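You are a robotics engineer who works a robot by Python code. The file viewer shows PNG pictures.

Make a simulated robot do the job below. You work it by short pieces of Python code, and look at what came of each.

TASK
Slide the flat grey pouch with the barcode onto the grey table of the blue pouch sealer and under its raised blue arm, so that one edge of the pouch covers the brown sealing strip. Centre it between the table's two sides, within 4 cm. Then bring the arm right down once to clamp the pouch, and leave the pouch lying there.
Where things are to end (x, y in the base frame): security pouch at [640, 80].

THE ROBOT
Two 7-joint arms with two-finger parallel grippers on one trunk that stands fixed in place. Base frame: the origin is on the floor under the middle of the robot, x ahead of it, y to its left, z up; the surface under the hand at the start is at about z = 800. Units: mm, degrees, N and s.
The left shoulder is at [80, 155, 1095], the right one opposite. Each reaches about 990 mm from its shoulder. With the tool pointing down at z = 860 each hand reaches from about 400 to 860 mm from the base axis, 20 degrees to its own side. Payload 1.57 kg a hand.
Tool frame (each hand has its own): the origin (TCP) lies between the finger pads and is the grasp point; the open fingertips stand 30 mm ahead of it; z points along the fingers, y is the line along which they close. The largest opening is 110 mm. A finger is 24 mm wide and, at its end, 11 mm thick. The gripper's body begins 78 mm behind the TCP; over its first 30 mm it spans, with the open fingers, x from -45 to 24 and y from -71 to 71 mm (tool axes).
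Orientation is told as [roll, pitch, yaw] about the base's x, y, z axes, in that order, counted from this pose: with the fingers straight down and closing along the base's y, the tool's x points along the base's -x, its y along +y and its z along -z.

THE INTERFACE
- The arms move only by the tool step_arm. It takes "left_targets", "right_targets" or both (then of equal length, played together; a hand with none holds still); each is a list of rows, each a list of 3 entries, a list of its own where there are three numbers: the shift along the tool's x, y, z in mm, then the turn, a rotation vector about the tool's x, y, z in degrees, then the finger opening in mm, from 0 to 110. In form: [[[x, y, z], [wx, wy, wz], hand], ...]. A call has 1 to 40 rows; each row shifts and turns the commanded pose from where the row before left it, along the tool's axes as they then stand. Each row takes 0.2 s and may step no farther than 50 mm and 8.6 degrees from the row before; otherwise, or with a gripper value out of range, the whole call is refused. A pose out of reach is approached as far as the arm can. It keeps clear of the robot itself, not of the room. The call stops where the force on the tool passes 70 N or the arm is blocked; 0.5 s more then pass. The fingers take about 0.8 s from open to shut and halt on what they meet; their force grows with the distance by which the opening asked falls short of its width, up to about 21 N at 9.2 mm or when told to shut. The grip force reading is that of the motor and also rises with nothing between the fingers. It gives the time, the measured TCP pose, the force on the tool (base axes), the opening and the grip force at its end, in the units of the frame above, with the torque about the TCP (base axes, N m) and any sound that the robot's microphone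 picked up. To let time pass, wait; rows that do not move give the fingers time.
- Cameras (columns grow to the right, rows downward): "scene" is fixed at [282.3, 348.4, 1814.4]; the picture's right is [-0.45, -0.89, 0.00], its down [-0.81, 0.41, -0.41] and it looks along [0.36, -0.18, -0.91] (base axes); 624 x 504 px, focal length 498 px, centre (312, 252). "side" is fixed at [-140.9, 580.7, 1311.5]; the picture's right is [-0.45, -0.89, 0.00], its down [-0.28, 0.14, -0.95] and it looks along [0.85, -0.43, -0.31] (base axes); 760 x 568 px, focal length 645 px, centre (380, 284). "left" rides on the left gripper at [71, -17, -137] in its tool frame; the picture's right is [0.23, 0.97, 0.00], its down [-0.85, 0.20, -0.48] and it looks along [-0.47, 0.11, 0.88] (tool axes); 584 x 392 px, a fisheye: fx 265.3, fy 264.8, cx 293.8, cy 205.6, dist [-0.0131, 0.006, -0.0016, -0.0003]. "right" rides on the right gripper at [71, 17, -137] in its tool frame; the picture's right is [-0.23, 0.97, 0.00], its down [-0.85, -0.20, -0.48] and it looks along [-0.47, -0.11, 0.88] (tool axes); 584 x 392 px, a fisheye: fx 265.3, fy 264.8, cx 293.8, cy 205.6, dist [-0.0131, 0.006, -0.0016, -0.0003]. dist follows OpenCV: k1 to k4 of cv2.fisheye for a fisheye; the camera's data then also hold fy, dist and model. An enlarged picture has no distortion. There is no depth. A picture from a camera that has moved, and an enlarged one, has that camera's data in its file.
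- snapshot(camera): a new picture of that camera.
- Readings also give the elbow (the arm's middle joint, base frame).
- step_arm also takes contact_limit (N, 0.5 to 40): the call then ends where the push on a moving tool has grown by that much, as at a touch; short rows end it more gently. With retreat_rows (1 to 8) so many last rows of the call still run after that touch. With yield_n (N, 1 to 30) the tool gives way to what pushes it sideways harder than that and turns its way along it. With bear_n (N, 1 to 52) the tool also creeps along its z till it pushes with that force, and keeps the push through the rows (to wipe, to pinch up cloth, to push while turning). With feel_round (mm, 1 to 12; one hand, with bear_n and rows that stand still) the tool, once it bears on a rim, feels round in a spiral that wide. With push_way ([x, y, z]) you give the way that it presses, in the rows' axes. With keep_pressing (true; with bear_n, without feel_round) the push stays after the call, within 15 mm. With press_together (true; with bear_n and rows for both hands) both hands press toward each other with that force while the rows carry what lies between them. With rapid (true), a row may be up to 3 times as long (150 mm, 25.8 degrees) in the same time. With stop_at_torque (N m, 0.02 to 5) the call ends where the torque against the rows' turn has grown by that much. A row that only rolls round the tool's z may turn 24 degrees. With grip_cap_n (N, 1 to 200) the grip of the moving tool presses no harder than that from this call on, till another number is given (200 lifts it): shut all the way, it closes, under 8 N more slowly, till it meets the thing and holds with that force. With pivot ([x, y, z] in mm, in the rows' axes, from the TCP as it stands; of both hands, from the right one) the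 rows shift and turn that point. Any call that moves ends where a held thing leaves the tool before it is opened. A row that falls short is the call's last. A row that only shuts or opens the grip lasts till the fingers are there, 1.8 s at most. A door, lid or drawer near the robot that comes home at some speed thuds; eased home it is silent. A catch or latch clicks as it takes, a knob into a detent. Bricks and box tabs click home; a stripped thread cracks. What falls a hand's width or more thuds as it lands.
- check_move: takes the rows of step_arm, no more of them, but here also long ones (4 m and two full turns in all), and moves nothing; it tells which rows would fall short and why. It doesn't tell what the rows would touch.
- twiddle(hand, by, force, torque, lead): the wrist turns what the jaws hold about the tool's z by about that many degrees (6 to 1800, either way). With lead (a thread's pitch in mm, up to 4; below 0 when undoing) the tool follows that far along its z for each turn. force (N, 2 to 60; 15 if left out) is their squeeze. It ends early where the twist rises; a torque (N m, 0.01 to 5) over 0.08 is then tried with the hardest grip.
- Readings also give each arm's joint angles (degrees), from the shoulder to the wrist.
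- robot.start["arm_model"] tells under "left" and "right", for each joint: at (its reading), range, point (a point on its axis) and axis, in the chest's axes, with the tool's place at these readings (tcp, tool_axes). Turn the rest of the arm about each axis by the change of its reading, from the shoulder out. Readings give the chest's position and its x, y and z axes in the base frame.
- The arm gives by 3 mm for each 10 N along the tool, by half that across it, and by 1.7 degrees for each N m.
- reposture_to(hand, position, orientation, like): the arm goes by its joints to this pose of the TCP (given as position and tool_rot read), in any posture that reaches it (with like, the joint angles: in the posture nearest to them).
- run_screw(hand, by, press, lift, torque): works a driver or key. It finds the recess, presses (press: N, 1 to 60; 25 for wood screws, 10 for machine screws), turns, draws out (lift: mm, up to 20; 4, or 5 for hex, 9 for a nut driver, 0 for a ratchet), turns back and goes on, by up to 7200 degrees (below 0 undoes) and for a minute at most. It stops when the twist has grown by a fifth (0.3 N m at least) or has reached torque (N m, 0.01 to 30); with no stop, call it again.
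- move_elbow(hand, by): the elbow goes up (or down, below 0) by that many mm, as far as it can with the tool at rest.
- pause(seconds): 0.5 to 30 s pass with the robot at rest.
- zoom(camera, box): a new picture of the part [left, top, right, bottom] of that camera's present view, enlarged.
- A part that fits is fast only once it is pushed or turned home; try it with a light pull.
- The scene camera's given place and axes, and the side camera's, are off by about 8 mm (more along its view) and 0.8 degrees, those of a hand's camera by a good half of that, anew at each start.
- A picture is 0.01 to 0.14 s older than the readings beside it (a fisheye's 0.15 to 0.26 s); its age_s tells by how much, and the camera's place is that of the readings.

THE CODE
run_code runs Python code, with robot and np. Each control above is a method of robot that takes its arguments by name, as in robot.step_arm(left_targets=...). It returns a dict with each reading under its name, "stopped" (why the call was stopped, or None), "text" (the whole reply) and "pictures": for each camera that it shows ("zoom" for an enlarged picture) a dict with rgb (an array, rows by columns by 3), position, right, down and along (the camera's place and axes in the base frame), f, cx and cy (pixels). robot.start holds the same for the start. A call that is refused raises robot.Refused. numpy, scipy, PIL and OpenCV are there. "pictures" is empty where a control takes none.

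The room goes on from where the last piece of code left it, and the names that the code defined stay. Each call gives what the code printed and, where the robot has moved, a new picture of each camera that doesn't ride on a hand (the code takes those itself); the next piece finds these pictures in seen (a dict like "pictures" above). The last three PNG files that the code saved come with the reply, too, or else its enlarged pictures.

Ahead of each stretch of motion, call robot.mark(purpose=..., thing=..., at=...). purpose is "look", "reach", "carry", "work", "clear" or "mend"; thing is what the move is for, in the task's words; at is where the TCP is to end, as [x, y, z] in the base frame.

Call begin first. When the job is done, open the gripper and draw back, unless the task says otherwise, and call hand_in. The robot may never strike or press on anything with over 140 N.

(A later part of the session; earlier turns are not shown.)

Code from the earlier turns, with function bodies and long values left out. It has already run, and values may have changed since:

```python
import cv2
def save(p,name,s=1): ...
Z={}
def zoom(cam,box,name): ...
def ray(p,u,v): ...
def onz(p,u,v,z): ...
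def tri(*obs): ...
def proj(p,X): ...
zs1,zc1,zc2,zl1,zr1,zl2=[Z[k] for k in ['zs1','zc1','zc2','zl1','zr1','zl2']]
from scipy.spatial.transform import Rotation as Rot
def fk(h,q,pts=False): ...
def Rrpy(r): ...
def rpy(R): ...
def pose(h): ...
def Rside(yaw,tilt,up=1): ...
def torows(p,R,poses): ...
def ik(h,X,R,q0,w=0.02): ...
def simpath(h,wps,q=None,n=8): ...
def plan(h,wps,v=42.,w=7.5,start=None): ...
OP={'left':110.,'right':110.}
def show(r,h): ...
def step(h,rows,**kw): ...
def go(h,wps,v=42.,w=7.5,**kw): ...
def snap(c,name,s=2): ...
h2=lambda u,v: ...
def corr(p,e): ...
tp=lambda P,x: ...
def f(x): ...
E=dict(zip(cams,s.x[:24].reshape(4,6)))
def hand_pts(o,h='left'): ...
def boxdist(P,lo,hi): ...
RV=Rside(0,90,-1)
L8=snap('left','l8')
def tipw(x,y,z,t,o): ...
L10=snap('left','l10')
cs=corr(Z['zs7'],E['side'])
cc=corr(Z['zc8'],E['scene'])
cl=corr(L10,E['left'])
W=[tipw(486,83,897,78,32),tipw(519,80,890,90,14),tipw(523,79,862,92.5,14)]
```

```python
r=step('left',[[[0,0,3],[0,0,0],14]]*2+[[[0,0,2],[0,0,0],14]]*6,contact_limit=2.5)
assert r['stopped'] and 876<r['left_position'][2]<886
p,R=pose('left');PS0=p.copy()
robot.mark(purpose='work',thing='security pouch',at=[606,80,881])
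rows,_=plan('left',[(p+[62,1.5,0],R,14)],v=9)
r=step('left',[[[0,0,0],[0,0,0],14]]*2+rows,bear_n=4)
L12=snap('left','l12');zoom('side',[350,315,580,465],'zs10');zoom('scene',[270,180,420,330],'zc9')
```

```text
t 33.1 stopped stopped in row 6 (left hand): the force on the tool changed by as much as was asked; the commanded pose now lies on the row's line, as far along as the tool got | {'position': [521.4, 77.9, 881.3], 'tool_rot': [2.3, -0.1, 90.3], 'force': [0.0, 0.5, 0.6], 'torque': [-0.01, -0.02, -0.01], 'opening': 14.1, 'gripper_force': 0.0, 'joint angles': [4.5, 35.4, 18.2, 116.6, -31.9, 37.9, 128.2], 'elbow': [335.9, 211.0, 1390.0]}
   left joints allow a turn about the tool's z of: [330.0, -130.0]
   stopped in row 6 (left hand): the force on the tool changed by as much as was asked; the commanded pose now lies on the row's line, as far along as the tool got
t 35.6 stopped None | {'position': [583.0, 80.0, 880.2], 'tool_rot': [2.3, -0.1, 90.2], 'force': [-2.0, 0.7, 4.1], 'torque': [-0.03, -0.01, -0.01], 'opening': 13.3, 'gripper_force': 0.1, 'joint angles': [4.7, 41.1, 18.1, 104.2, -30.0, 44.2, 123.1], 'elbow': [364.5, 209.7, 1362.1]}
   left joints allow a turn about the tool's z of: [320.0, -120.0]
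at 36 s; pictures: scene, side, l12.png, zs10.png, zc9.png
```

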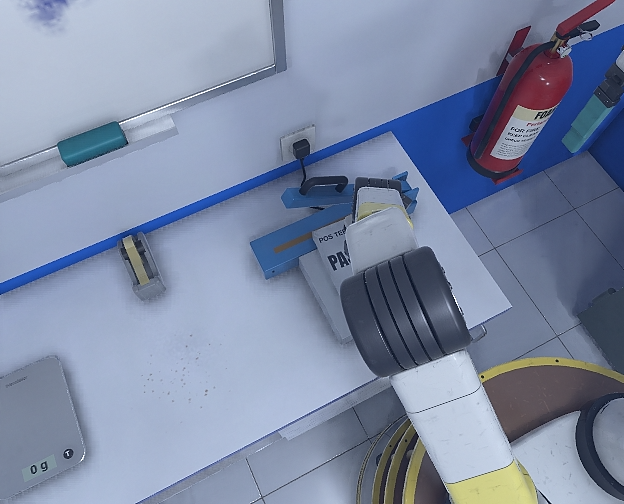

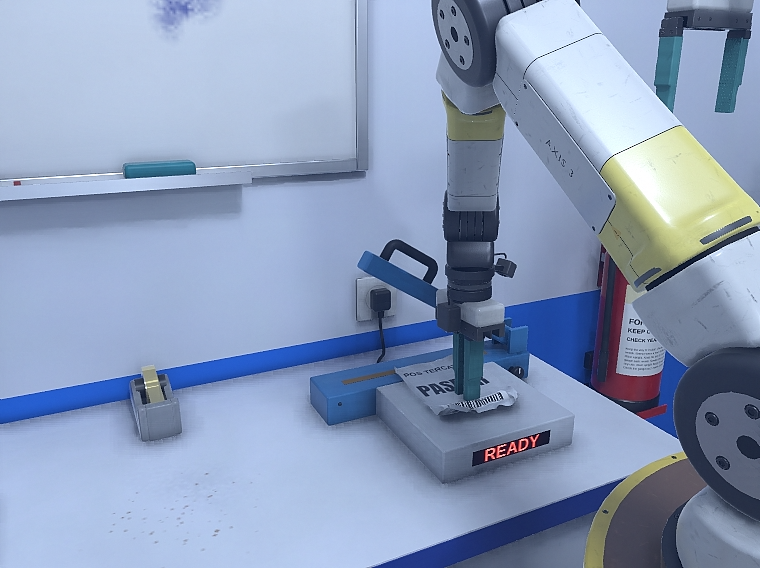

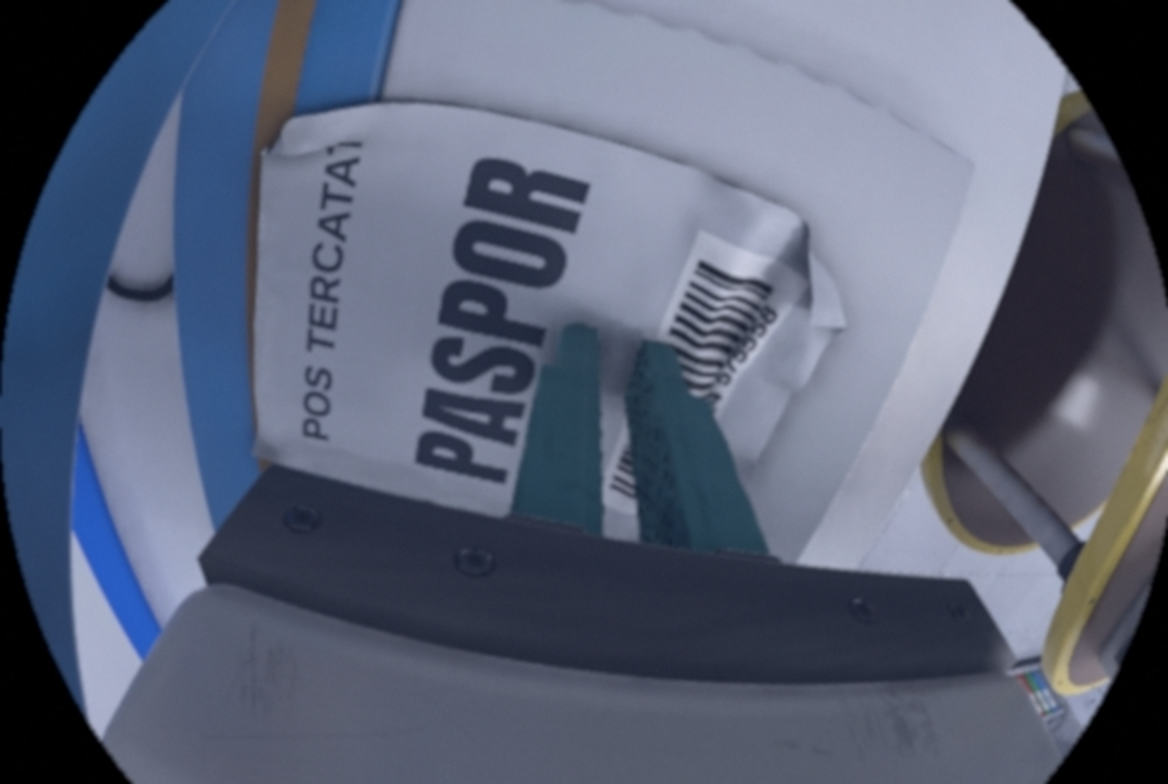

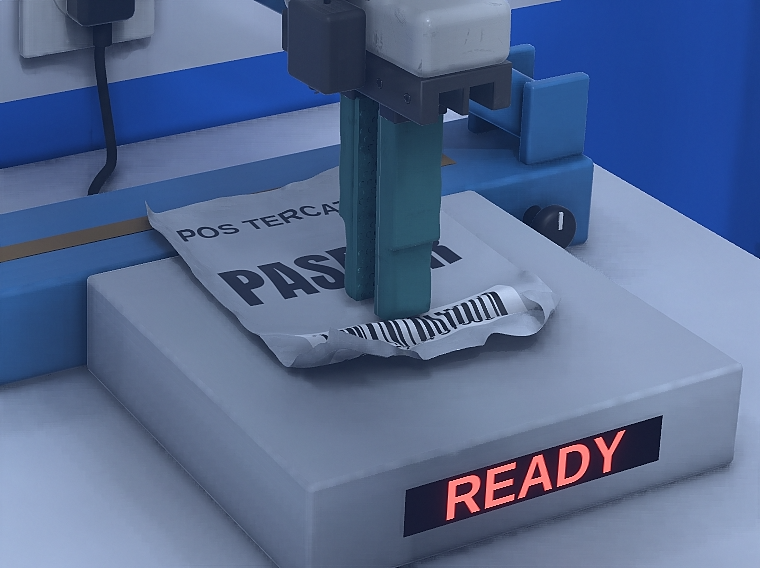

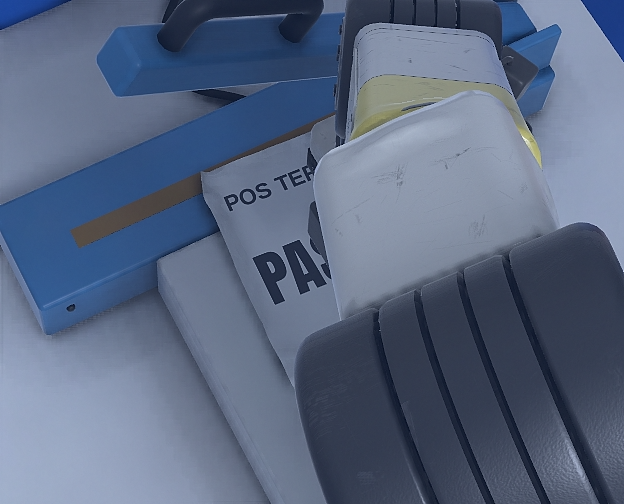

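```python
p,R=pose('left')
rows,_=plan('left',[(p+[24,0,0],R,14)],v=8)
r=step('left',rows,bear_n=4)
L13=snap('left','l13')
a=corr(zs1,E['side']);b=corr(zc2,E['scene']);c=corr(zr1,E['right']);d=corr(L8,E['left']);e=corr(Z['zl8'],E['left'])
print('arm tip top near',tri((a,229,62),(b,108,130)),'far',tri((a,213,53),(b,91,101)),'bottom near',tri((a,211,97),(b,91,155)))
print('handle L',tri((a,274,39),(b,160,81),(c,402,519),(d,*h2(143,603))))
print('handle R',tri((a,356,83),(b,244,78),(c,280,505),(d,*h2(190,325)),(e,217,370)))
print('cheek',tri((a,517,221),(b,404,117),(c,90,443),(e,337,105)),tri((a,555,213),(b,442,103),(c,50,451)))
def onx(p,u,v,x):
    o,dd=ray(p,u,v);return o+dd*(x-o[0])/dd[0]
print('arm near top edge',[onx(a,*q,688) for q in [(229,62),(350,126),(514,217)]])
print('arm near bottom edge',[onx(a,*q,688) for q in [(211,97),(350,170),(510,251)]])
zoom('side',[345,225,545,400],'zs11');zoom('scene',[270,165,390,290],'zc10')
```

```text
t 36.8 stopped None | {'position': [608.1, 80.6, 881.6], 'tool_rot': [2.6, 0.2, 90.2], 'force': [-2.2, -0.9, 5.2], 'torque': [0.01, -0.04, -0.02], 'opening': 13.3, 'gripper_force': 0.0, 'joint angles': [4.6, 43.5, 18.0, 98.9, -29.2, 46.8, 121.2], 'elbow': [375.8, 208.6, 1350.7]}
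   left joints allow a turn about the tool's z of: [320.0, -120.0]
arm tip top near (array([ 690.3,  183.1, 1057. ]), [0.5, 0.5]) far (array([ 715.3,  183.7, 1057.6]), [0.5, 0.5]) bottom near (array([ 690.8,  196.7, 1032.9]), [0.4, 0.4])
handle L (array([ 703.9,  139.4, 1065. ]), [0.7, 1.8, 1.7, 1.8])
handle R (array([ 704. ,   69.6, 1021.1]), [2.5, 1.2, 2.1, 2.7, 2.1])
cheek (array([678.6, -68.5, 897.6]), [2.2, 3.4, 0.5, 5.0]) (array([ 677.3, -107. ,  897.7]), [1.3, 0.5, 0.8])
arm near top edge [array([ 688. ,  183.6, 1057.6]), array([688. ,  83.4, 996.3]), array([688. , -75.4, 895.6])]
arm near bottom edge [array([ 688. ,  197.6, 1033.8]), array([688. ,  82.2, 961.2]), array([688. , -73.7, 865.8])]
at 37 s; pictures: scene, side, l13.png, zs11.png, zc10.png
```

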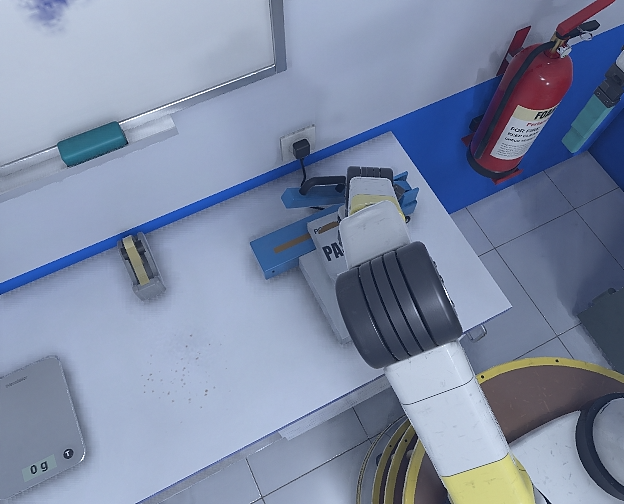

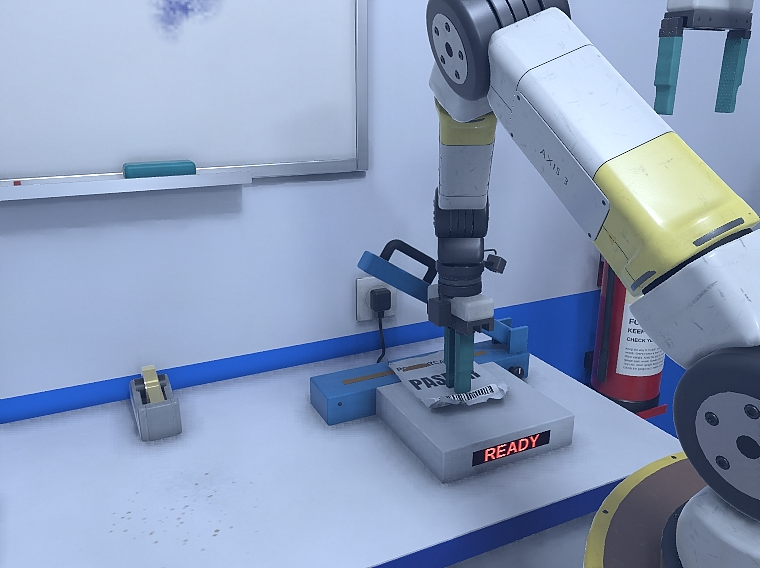

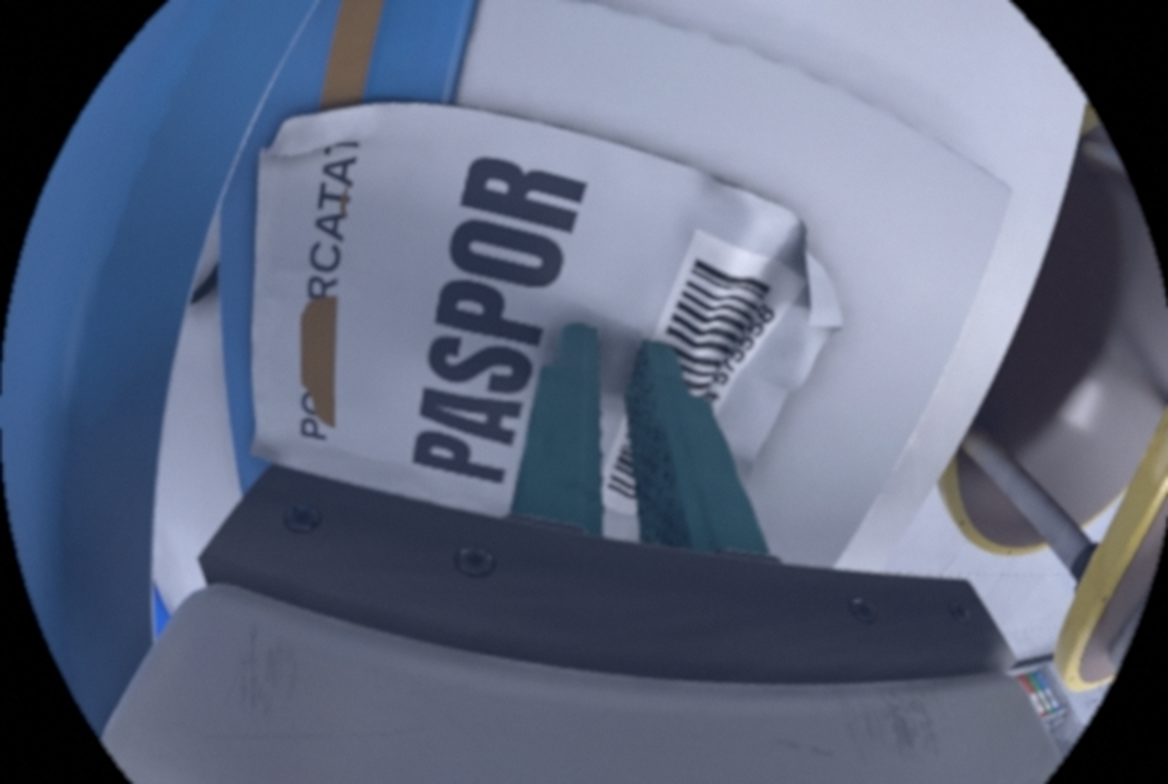

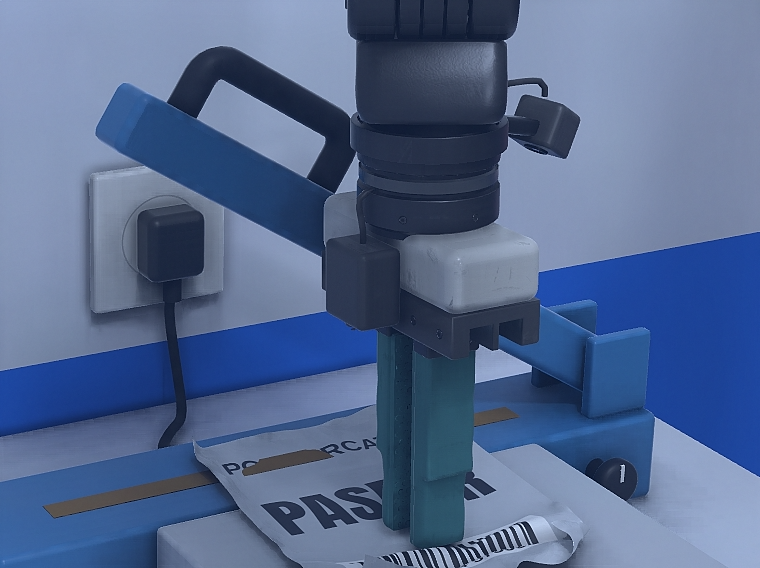

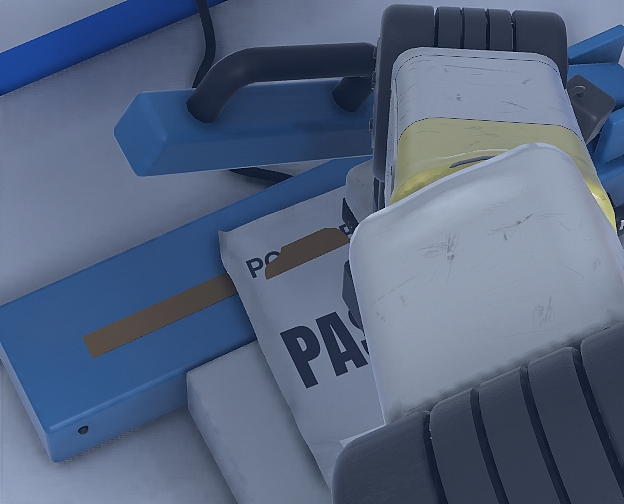

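```python
print('plug',tri((a,245,158),(d,*h2(132,225))))
HG=np.array([703.,-88,870])
def lev(ang,along=257.,nrm=51.):
    Rx=Rot.from_euler('x',ang,degrees=True).as_matrix()
    return HG+Rx@np.array([0,along,nrm]),Rx@RV
A0=32.
RX=lambda a:Rot.from_euler('x',a,degrees=True).as_matrix()
pg,Rg=lev(A0,nrm=104)
W=[([604,80,925],RX(2)@RV,16),([612,74,1040],RX(22)@RV,40),(pg+[-38,-3,6],RX(30)@RV,48),(pg,Rg,48)]
rows,poses=plan('left',W,v=36,w=6.5)
def clr(q,Q,o,ang=A0):
    P=(q+hand_pts(o)@Q.T-HG)@RX(ang)
    return round(min(boxdist(P,[-15,-15,-18],[15,332,14]),boxdist(P,[-9,205,0],[9,305,54])))
print([clr(*x) for x in poses])
full=W+[(*lev(A0),48)]+[(*lev(t),0) for t in (24,16,8,0,-2)]
print(robot.check_move(left_targets=torows(*pose('left'),full))['text'])
assert min(clr(*x) for x in poses)>=3
robot.mark(purpose='reach',thing='blue arm of the pouch sealer',at=lev(A0)[0].round().tolist())
r=go('left',W,v=36,w=6.5)
L14=snap('left','l14');zoom('side',[330,200,580,440],'zs12');zoom('scene',[270,165,420,320],'zc11')
```

```text
plug (array([876.8,  76.3, 909.8]), [0.4, 0.4])
[8, 13, 18, 38, 40, 33, 26, 25, 25]
every row is in reach
t 39.1 stopped None | {'position': [700.9, 74.7, 1093.6], 'tool_rot': [-0.2, -32.1, 90.3], 'force': [-0.4, -0.7, -0.8], 'torque': [-0.01, 0.0, 0.0], 'opening': 47.6, 'gripper_force': 0.1, 'joint angles': [-17.4, 48.1, 8.0, 58.8, -43.2, 92.6, 119.6], 'elbow': [380.5, 95.1, 1338.4]}
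   left joints allow a turn about the tool's z of: [300.0, -60.0]
at 39 s; pictures: scene, side, l14.png, zs12.png, zc11.png
```

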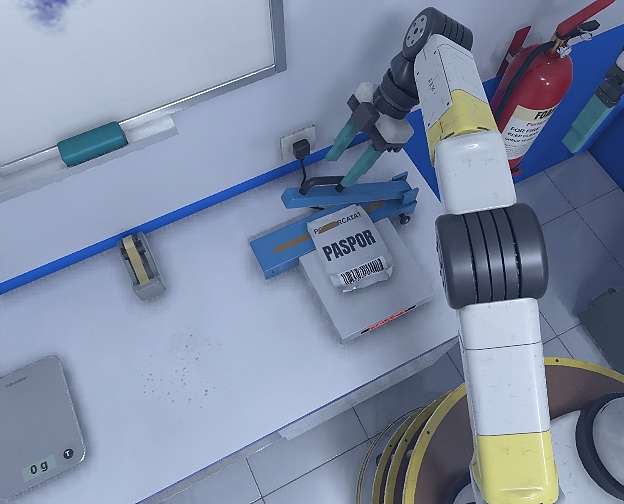

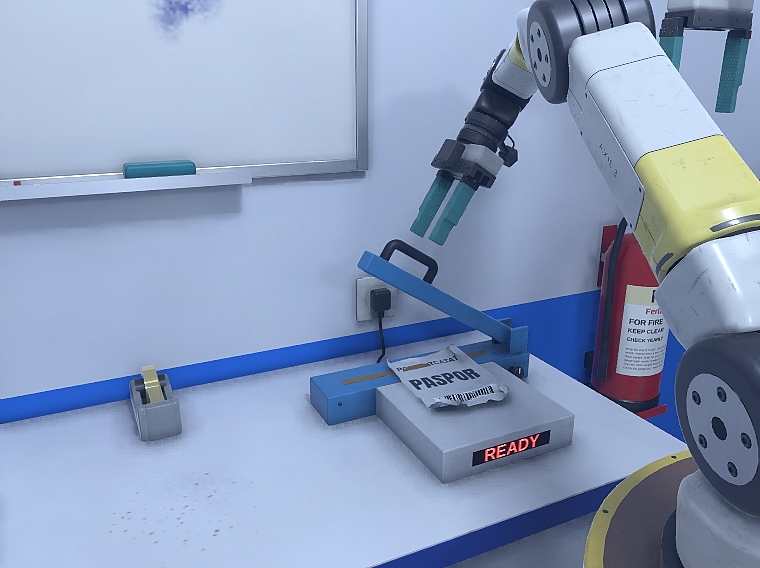

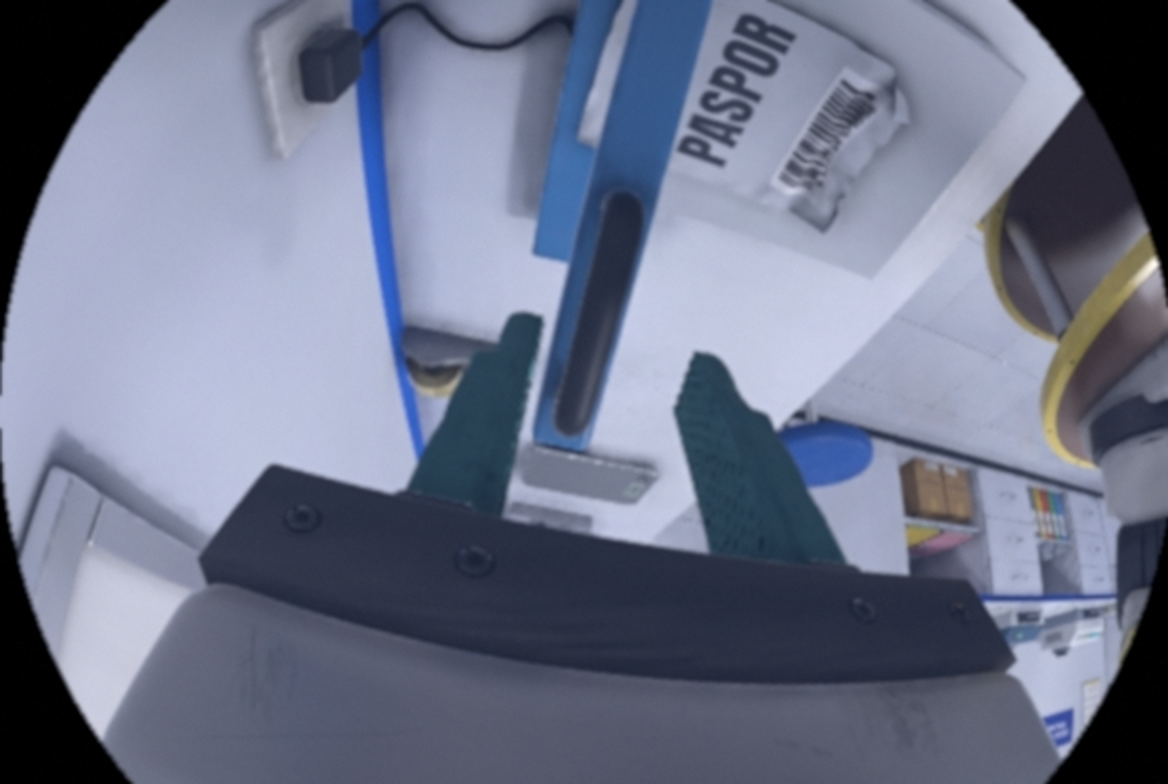

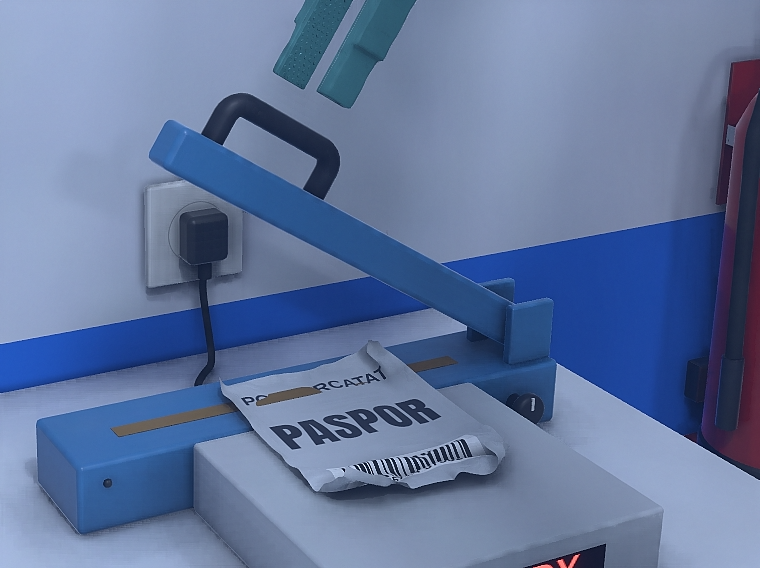

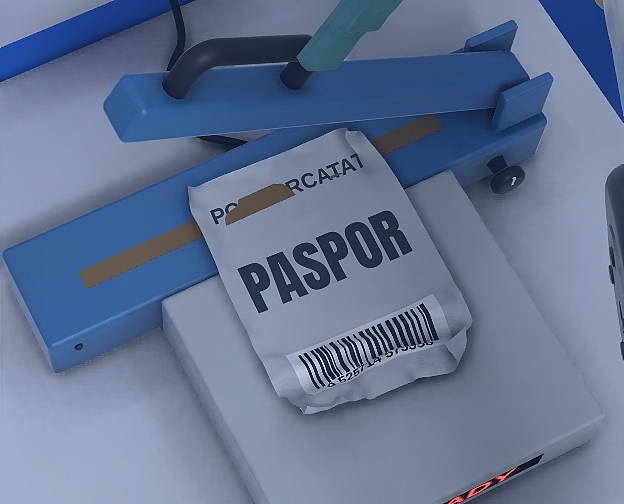

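```python
cc=corr(Z['zc11'],E['scene']);cl=corr(L14,E['left']);cs=corr(Z['zs12'],E['side'])
out=np.array([onz(cc,*q,854) for q in [(188,186),(260,159),(338,128),(362,134),(407,195),(462,291),(472,322),(453,371),(380,392),(305,414),(279,394),(232,299),(195,222)]])
print(out);m=cv2.moments(out[:,:2].astype(np.float32));print('centre',m['m10']/m['m00'],m['m01']/m['m00'],'area',m['m00']/28000)
print('handle R',tri((cs,328,153),(cl,*h2(624,212))),'L',tri((cs,238,102),(cl,*h2(575,415))))
```

```text
[[733.9 136.4 854. ]
 [730.5  83.5 854. ]
 [728.   24.6 854. ]
 [716.5  12.1 854. ]
 [661.9   7.8 854. ]
 [584.2  10.5 854. ]
 [562.3  15.9 854. ]
 [538.4  44.1 854. ]
 [546.8  92.9 854. ]
 [555.2 142.6 854. ]
 [574.5 151.  854. ]
 [646.6 147.7 854. ]
 [707.6 144.3 854. ]]
centre 638.3436448297477 78.8874325932006 area 0.8851569766218402
handle R (array([ 708.2,   65.4, 1020.5]), [2.5, 2.5]) L (array([ 706.5,  136.4, 1063.8]), [2.0, 2.0])
at 39 s; pictures: none, as the robot has not moved
```

```python
HG[0]=704
pg,Rg=lev(A0,along=255)
rows,_=plan('left',[(pg,Rg,36)],v=20)
rows+=[[[0,0,0],[0,0,0],0]]
r=step('left',rows)
assert r['stopped'] is None and 8<r['left_opening']<24
PG=pose('left')
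def arc(a):
    Rx=RX(a-A0);return HG+Rx@(pg-HG),Rx@Rg
robot.mark(purpose='work',thing='blue arm of the pouch sealer',at=arc(0)[0].round().tolist())
angs=[30.5,28,25,22,19,16,13,10,7.5,6]
r=step('left',torows(*arc(A0),[(*arc(t),0) for t in angs]))
print(arc(6)[0])
L15=snap('left','l15');zoom('side',[295,255,595,490],'zs13')
```

```text
t 41.0 stopped None | {'position': [705.0, 99.1, 1046.9], 'tool_rot': [-0.1, -32.3, 89.7], 'force': [3.9, 0.0, -0.3], 'torque': [0.0, -0.07, 0.05], 'opening': 15.9, 'gripper_force': 20.5, 'joint angles': [-13.9, 48.6, 8.9, 65.2, -45.2, 86.1, 121.8], 'elbow': [388.4, 110.3, 1336.0]}
   left joints allow a turn about the tool's z of: [300.0, -100.0]
t 43.3 stopped None | {'position': [705.1, 156.1, 949.1], 'tool_rot': [-0.2, -5.7, 89.8], 'force': [1.3, -6.7, 2.4], 'torque': [-0.11, -0.13, 0.11], 'opening': 15.9, 'gripper_force': 20.6, 'joint angles': [7.2, 46.8, 18.1, 76.8, -31.7, 62.9, 111.4], 'elbow': [386.6, 220.1, 1327.9]}
   left joints allow a turn about the tool's z of: [300.0, -110.0]
[704.  160.3 947.4]
at 43 s; pictures: scene, side, l15.png, zs13.png
```

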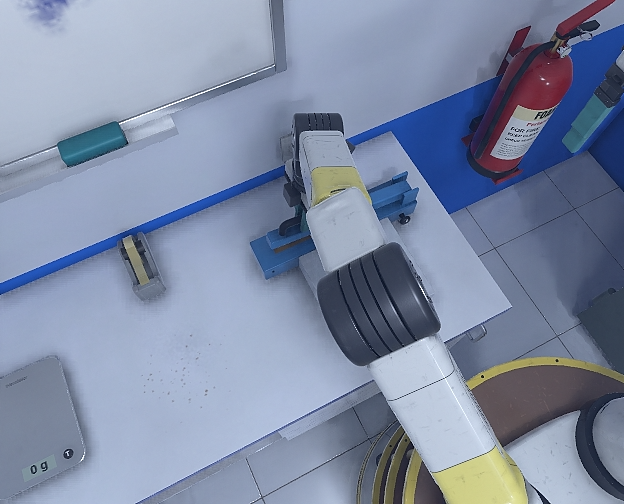

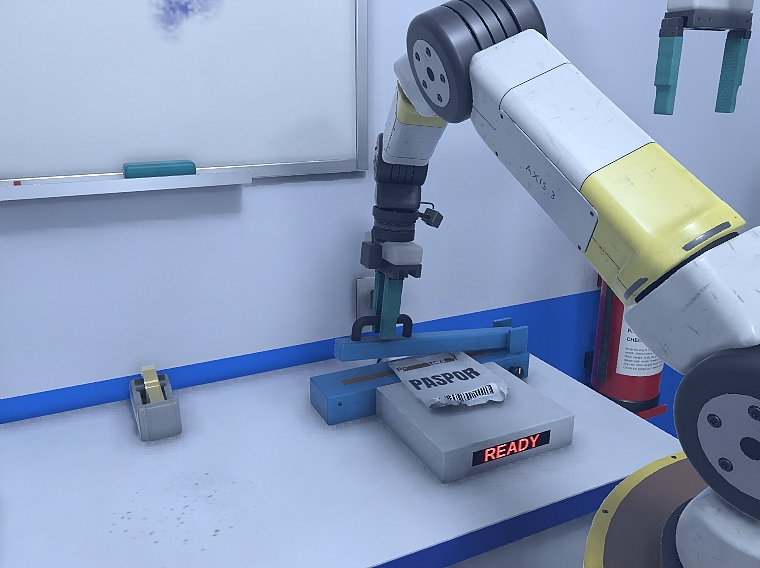

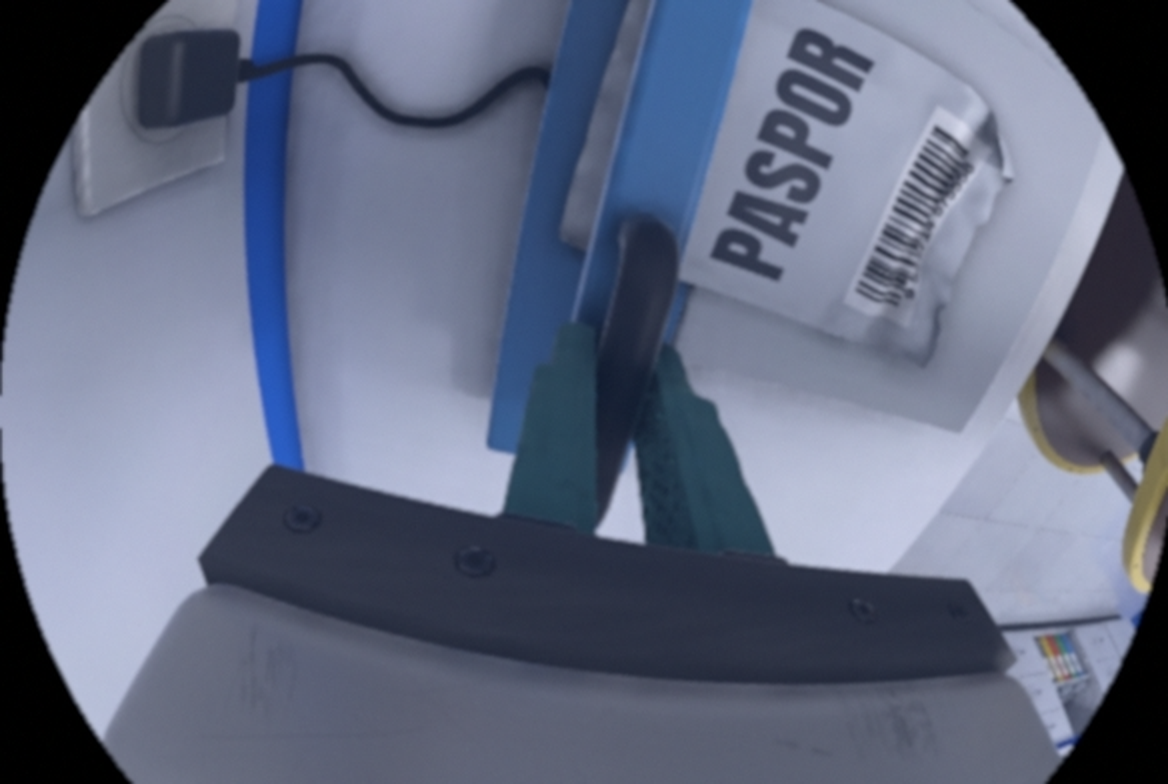

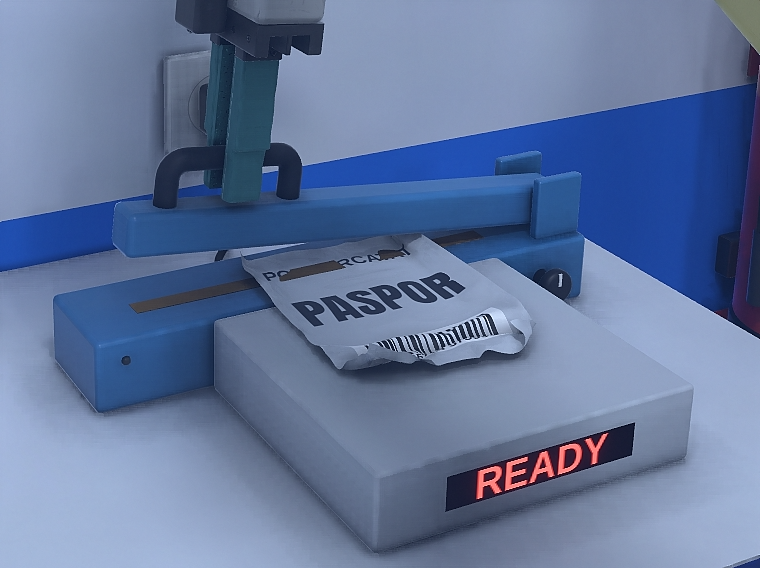

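```python
angs=[5,4,3,2,1.3,.7,.2,-.3,-.8,-1.3,-1.8,-2.3,-2.8]
ps=[(arc(t)[0]+np.array([0,-min(1.5,.4*(i+1)),0]),arc(t)[1],0) for i,t in enumerate(angs)]
r=step('left',torows(*arc(6),ps),contact_limit=16)
L16=snap('left','l16');zoom('side',[295,255,595,490],'zs14')
```

```text
t 46.5 stopped stopped in row 13 (left hand): the force on the tool changed by as much as was asked; the commanded pose now lies on the row's line, as far along as the tool got | {'position': [706.0, 163.9, 921.1], 'tool_rot': [-0.1, 1.9, 89.9], 'force': [0.3, -4.6, 3.8], 'torque': [0.09, 0.07, 0.05], 'opening': 15.9, 'gripper_force': 21.4, 'joint angles': [12.6, 48.5, 20.7, 77.9, -27.0, 58.2, 106.2], 'elbow': [392.9, 248.8, 1313.9]}
   left joints allow a turn about the tool's z of: [300.0, -120.0]
   heard: thud
   stopped in row 13 (left hand): the force on the tool changed by as much as was asked; the commanded pose now lies on the row's line, as far along as the tool got
at 46 s; pictures: scene, side, l16.png, zs14.png
```

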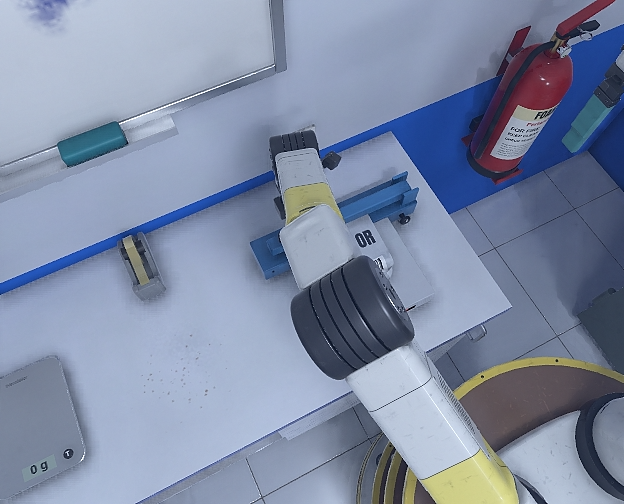

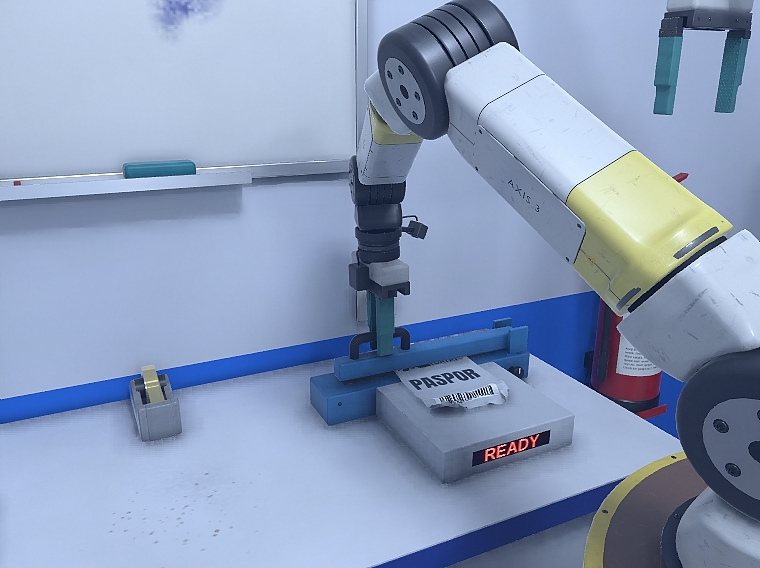

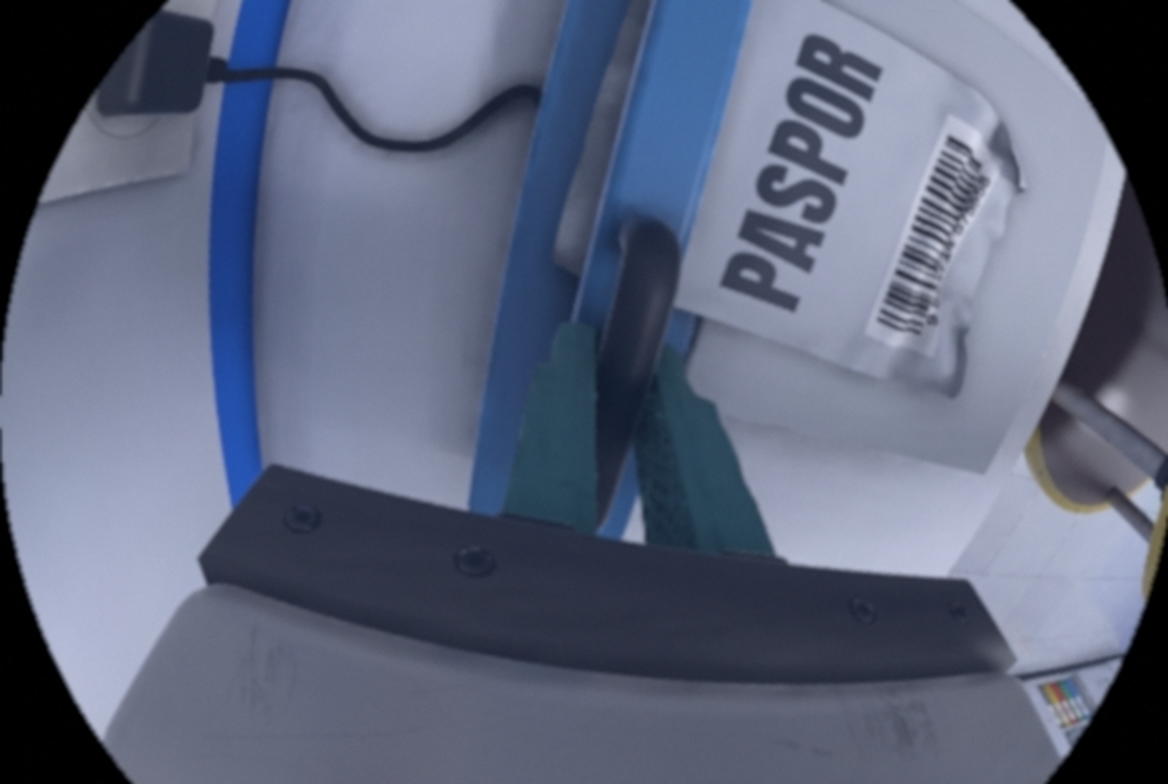

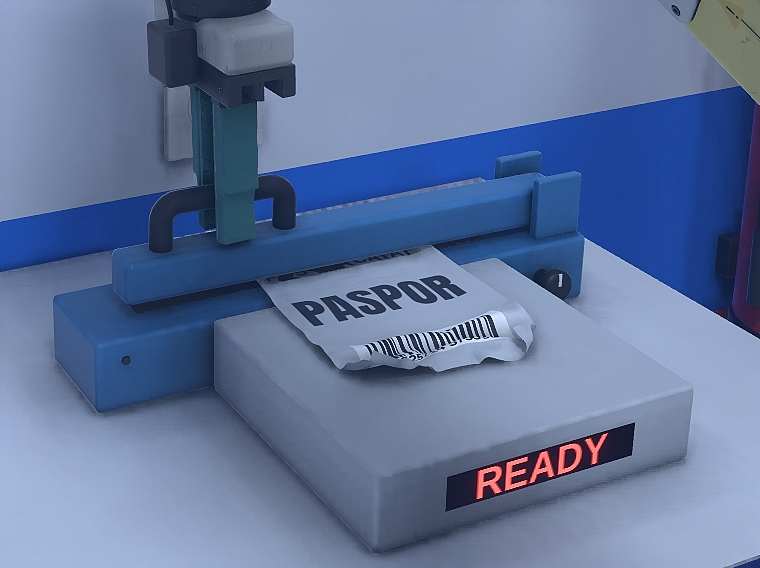

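```python
r=step('left',[[[0,0,0],[0,0,0],0]]*8,bear_n=15,keep_pressing=True)
zoom('side',[305,320,445,430],'zs15');zoom('side',[295,255,595,490],'zs16')
```

```text
t 48.2 stopped None | {'position': [704.8, 164.2, 918.6], 'tool_rot': [-0.3, 2.5, 89.9], 'force': [-0.5, -3.7, 13.2], 'mean force': [-0.05, -3.93, 11.87], 'still pressing with': 15, 'torque': [-0.01, -0.06, 0.02], 'opening': 15.9, 'gripper_force': 20.5, 'joint angles': [13.1, 48.9, 20.8, 77.8, -26.5, 57.8, 105.7], 'elbow': [392.9, 247.4, 1314.0]}
   left joints allow a turn about the tool's z of: [300.0, -120.0]
at 48 s; pictures: scene, side, zs15.png, zs16.png
```

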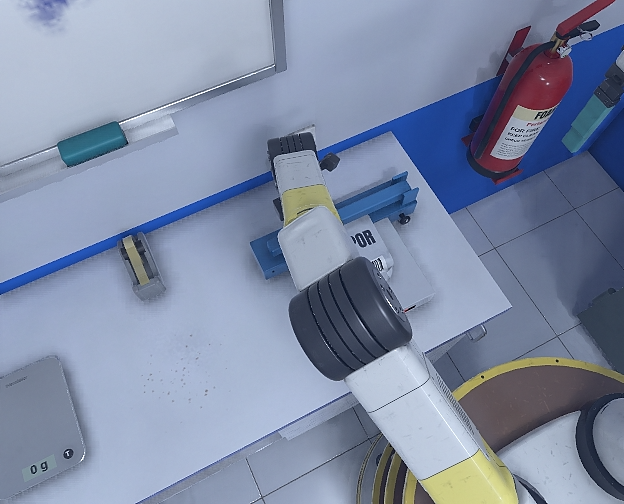

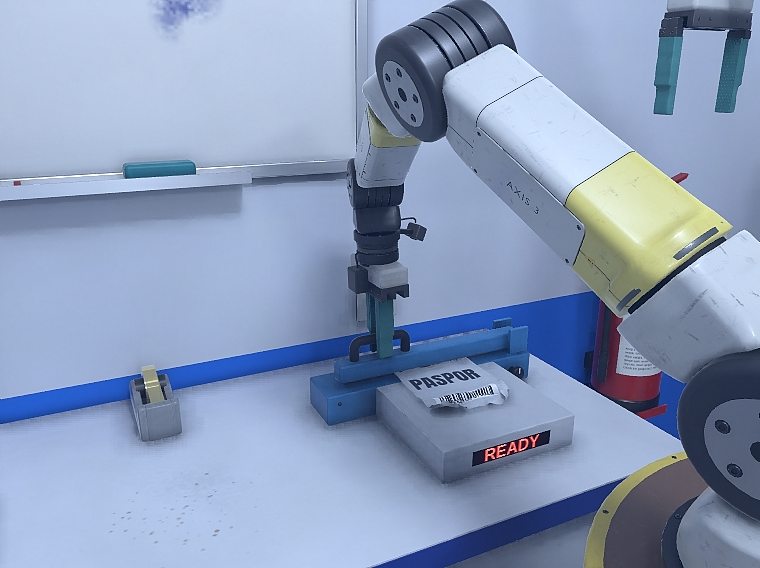

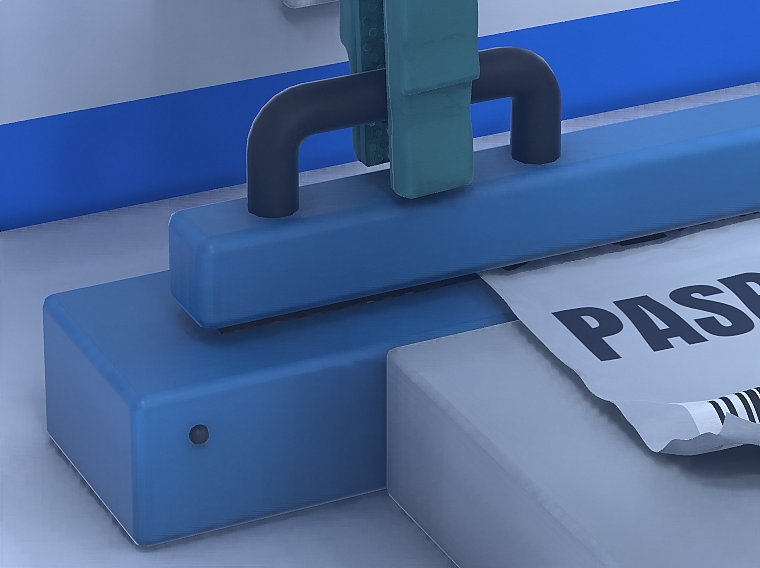

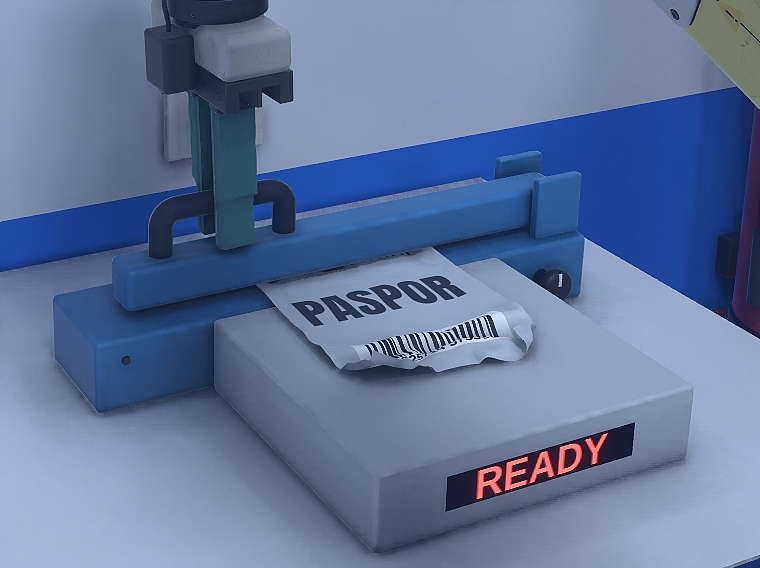

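```python
zoom('side',[325,345,405,405],'zs17');zoom('side',[450,315,540,383],'zs18')
a=corr(Z['zs15'],E['side']);b=corr(Z['zs16'],E['side'])
print([onx(a,*q,688.5) for q in [(215,327),(478,271),(758,211)]])
print([onx(b,*q,688.5) for q in [(133,310),(330,268),(528,226)]])
print('body edge',[onx(a,*q,668) for q in [(140,402),(386,348)]],onx(b,583,235,668))
print('pad bottom',[onx(a,*q,696) for q in [(222,333),(370,301),(480,277)]])
```

```text
[array([688.5, 234.7, 858.6]), array([688.5, 146.5, 858.3]), array([688.5,  44.9, 858.1])]
[array([688.5, 235.1, 858.8]), array([688.5,  90.7, 858.3]), array([688.5, -73.6, 857.7])]
body edge [array([668. , 267.2, 851. ]), array([668. , 188.1, 850.6])] [ 668.  -107.2  852.3]
pad bottom [array([696. , 229.3, 852. ]), array([696. , 179.9, 851.9]), array([696. , 141.8, 852. ])]
at 48 s; pictures: zs17.png, zs18.png
```

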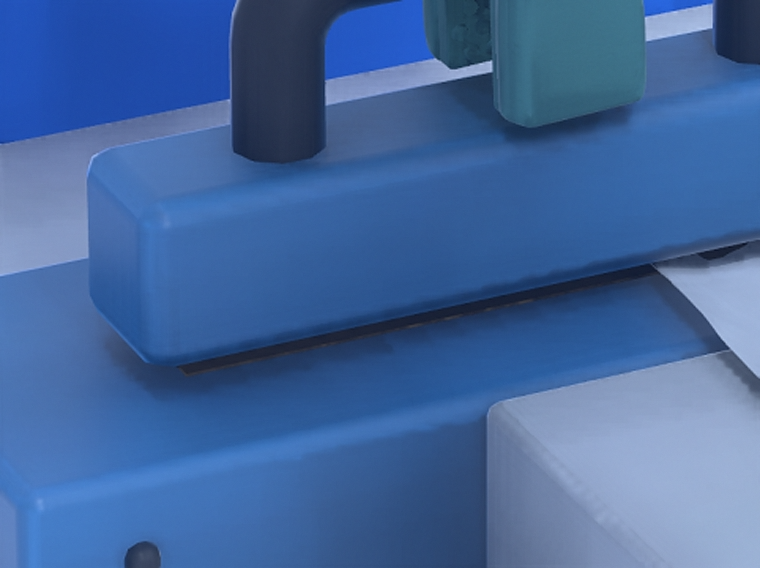

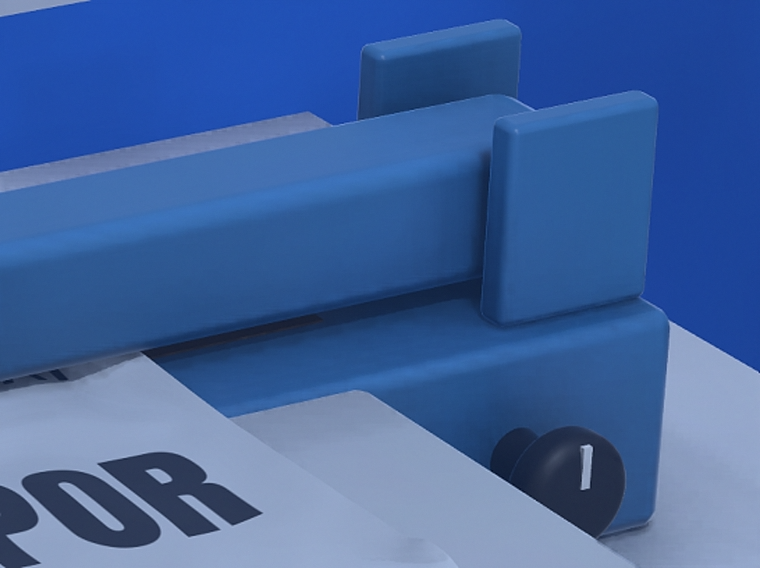

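```python
robot.mark(purpose='work',thing='blue arm of the pouch sealer',at=PG[0].round().tolist())
r=step('left',[[[0,0,-3],[0,0,0],0]]*3)
p,R=pose('left');a_now=A0-np.degrees(np.arctan2(*(PG[0]-HG)[[2,1]])-np.arctan2(*(p-HG)[[2,1]]));print('angle',a_now)
if r['left_force'][2]>1.0:
    off=p-arc(a_now)[0];angs=a_now+(31.7-a_now)*np.array([.05,.15,.28,.42,.56,.70,.82,.91,.97,1])
    ps=[]
    for t in angs:
        s=(t-a_now)/(31.7-a_now);q,Q=arc(t);ps.append((q+off*(1-s)+(PG[0]-pg)*s,RX((-2.5-a_now)*(1-s))@Q,0))
    r=step('left',torows(p,R,ps))
zoom('side',[295,225,595,495],'zs19')
```

```text
t 49.1 stopped None | {'position': [704.9, 163.5, 919.7], 'tool_rot': [0.0, 2.0, 90.0], 'force': [0.1, -4.6, 3.2], 'torque': [0.15, 0.0, 0.12], 'opening': 15.9, 'gripper_force': 21.3, 'joint angles': [12.6, 48.7, 20.5, 77.6, -26.5, 58.5, 105.8], 'elbow': [394.1, 245.9, 1317.2]}
   left joints allow a turn about the tool's z of: [300.0, -120.0]
angle -0.21643902536063564
t 51.4 stopped None | {'position': [704.8, 103.3, 1046.2], 'tool_rot': [-0.1, -31.5, 90.0], 'force': [4.6, -0.4, 3.1], 'torque': [-0.18, 0.0, 0.02], 'opening': 15.7, 'gripper_force': 20.9, 'joint angles': [-13.6, 48.3, 8.5, 65.3, -44.2, 85.4, 121.3], 'elbow': [385.7, 113.5, 1335.9]}
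   left joints allow a turn about the tool's z of: [300.0, -100.0]
at 51 s; pictures: scene, side, zs19.png
```

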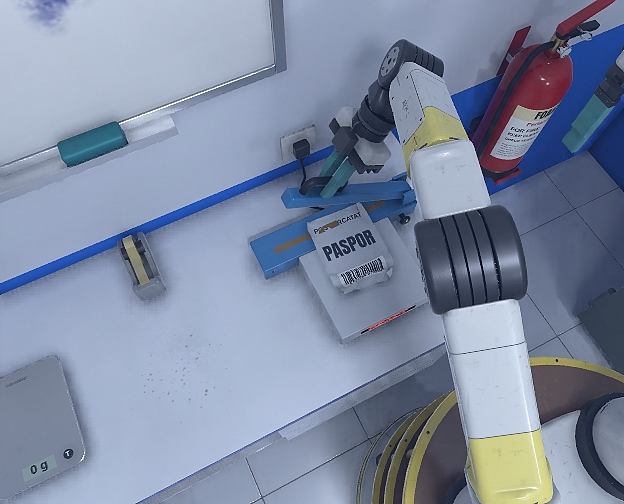

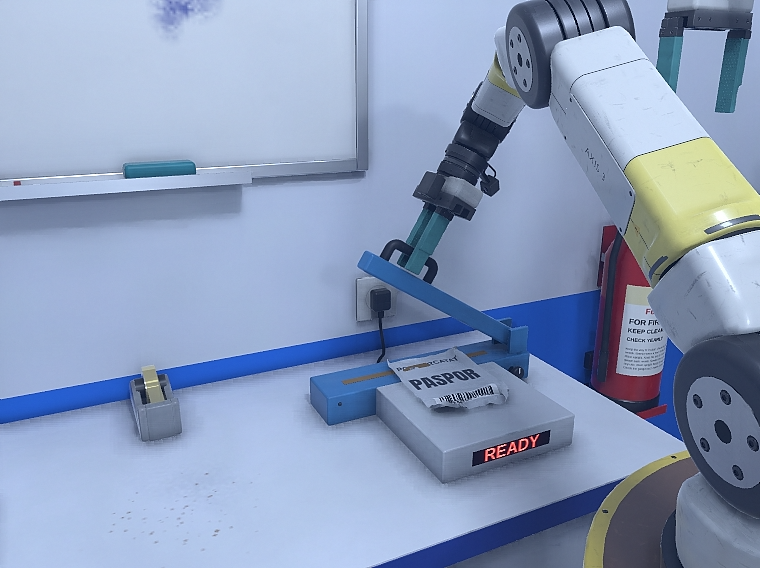

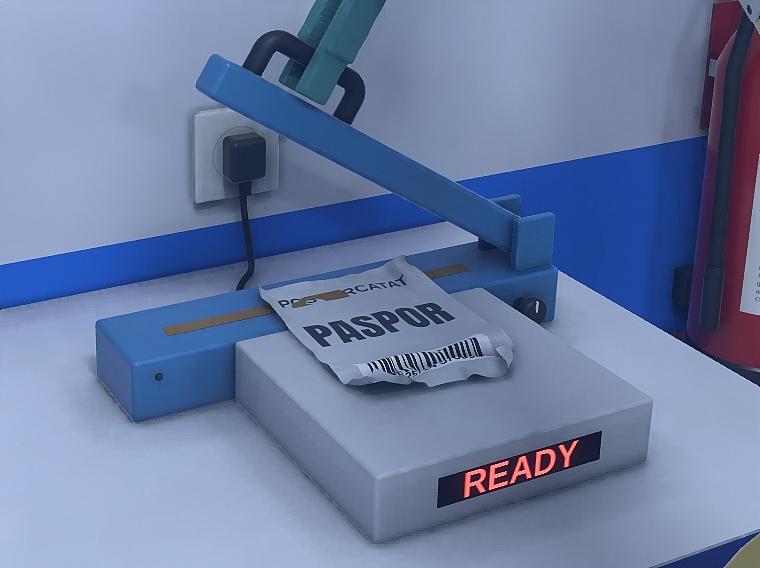

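```python
p,R=pose('left')
end=np.array([620,90,1180.])
robot.mark(purpose='clear',thing='blue arm of the pouch sealer',at=end.tolist())
OP['left']=50
rows,poses=plan('left',[(p-65*R[:,2],R,55),(end,RX(15)@RV,80)],v=34,w=6)
rows=[[[0,0,0],[0,0,0],50]]+rows
print([clr(*x) for x in poses]);c=robot.check_move(left_targets=rows)['text'];print(c);assert 'every row' in c
r=step('left',rows)
zoom('scene',[270,165,420,320],'zc12');zoom('side',[295,225,595,495],'zs20');L17=snap('left','l17')
```

```text
[16, 19, 40, 55, 70, 80, 87]
every row is in reach
t 54.5 stopped None | {'position': [621.7, 90.5, 1179.8], 'tool_rot': [-0.2, -15.2, 90.1], 'force': [0.3, -0.4, -0.3], 'torque': [0.01, 0.0, -0.02], 'opening': 79.8, 'gripper_force': 0.2, 'joint angles': [-9.8, 28.1, 13.5, 74.0, -28.9, 88.3, 115.7], 'elbow': [292.8, 162.2, 1426.3]}
   left joints allow a turn about the tool's z of: [310.0, -60.0]
at 55 s; pictures: scene, side, zc12.png, zs20.png, l17.png
```

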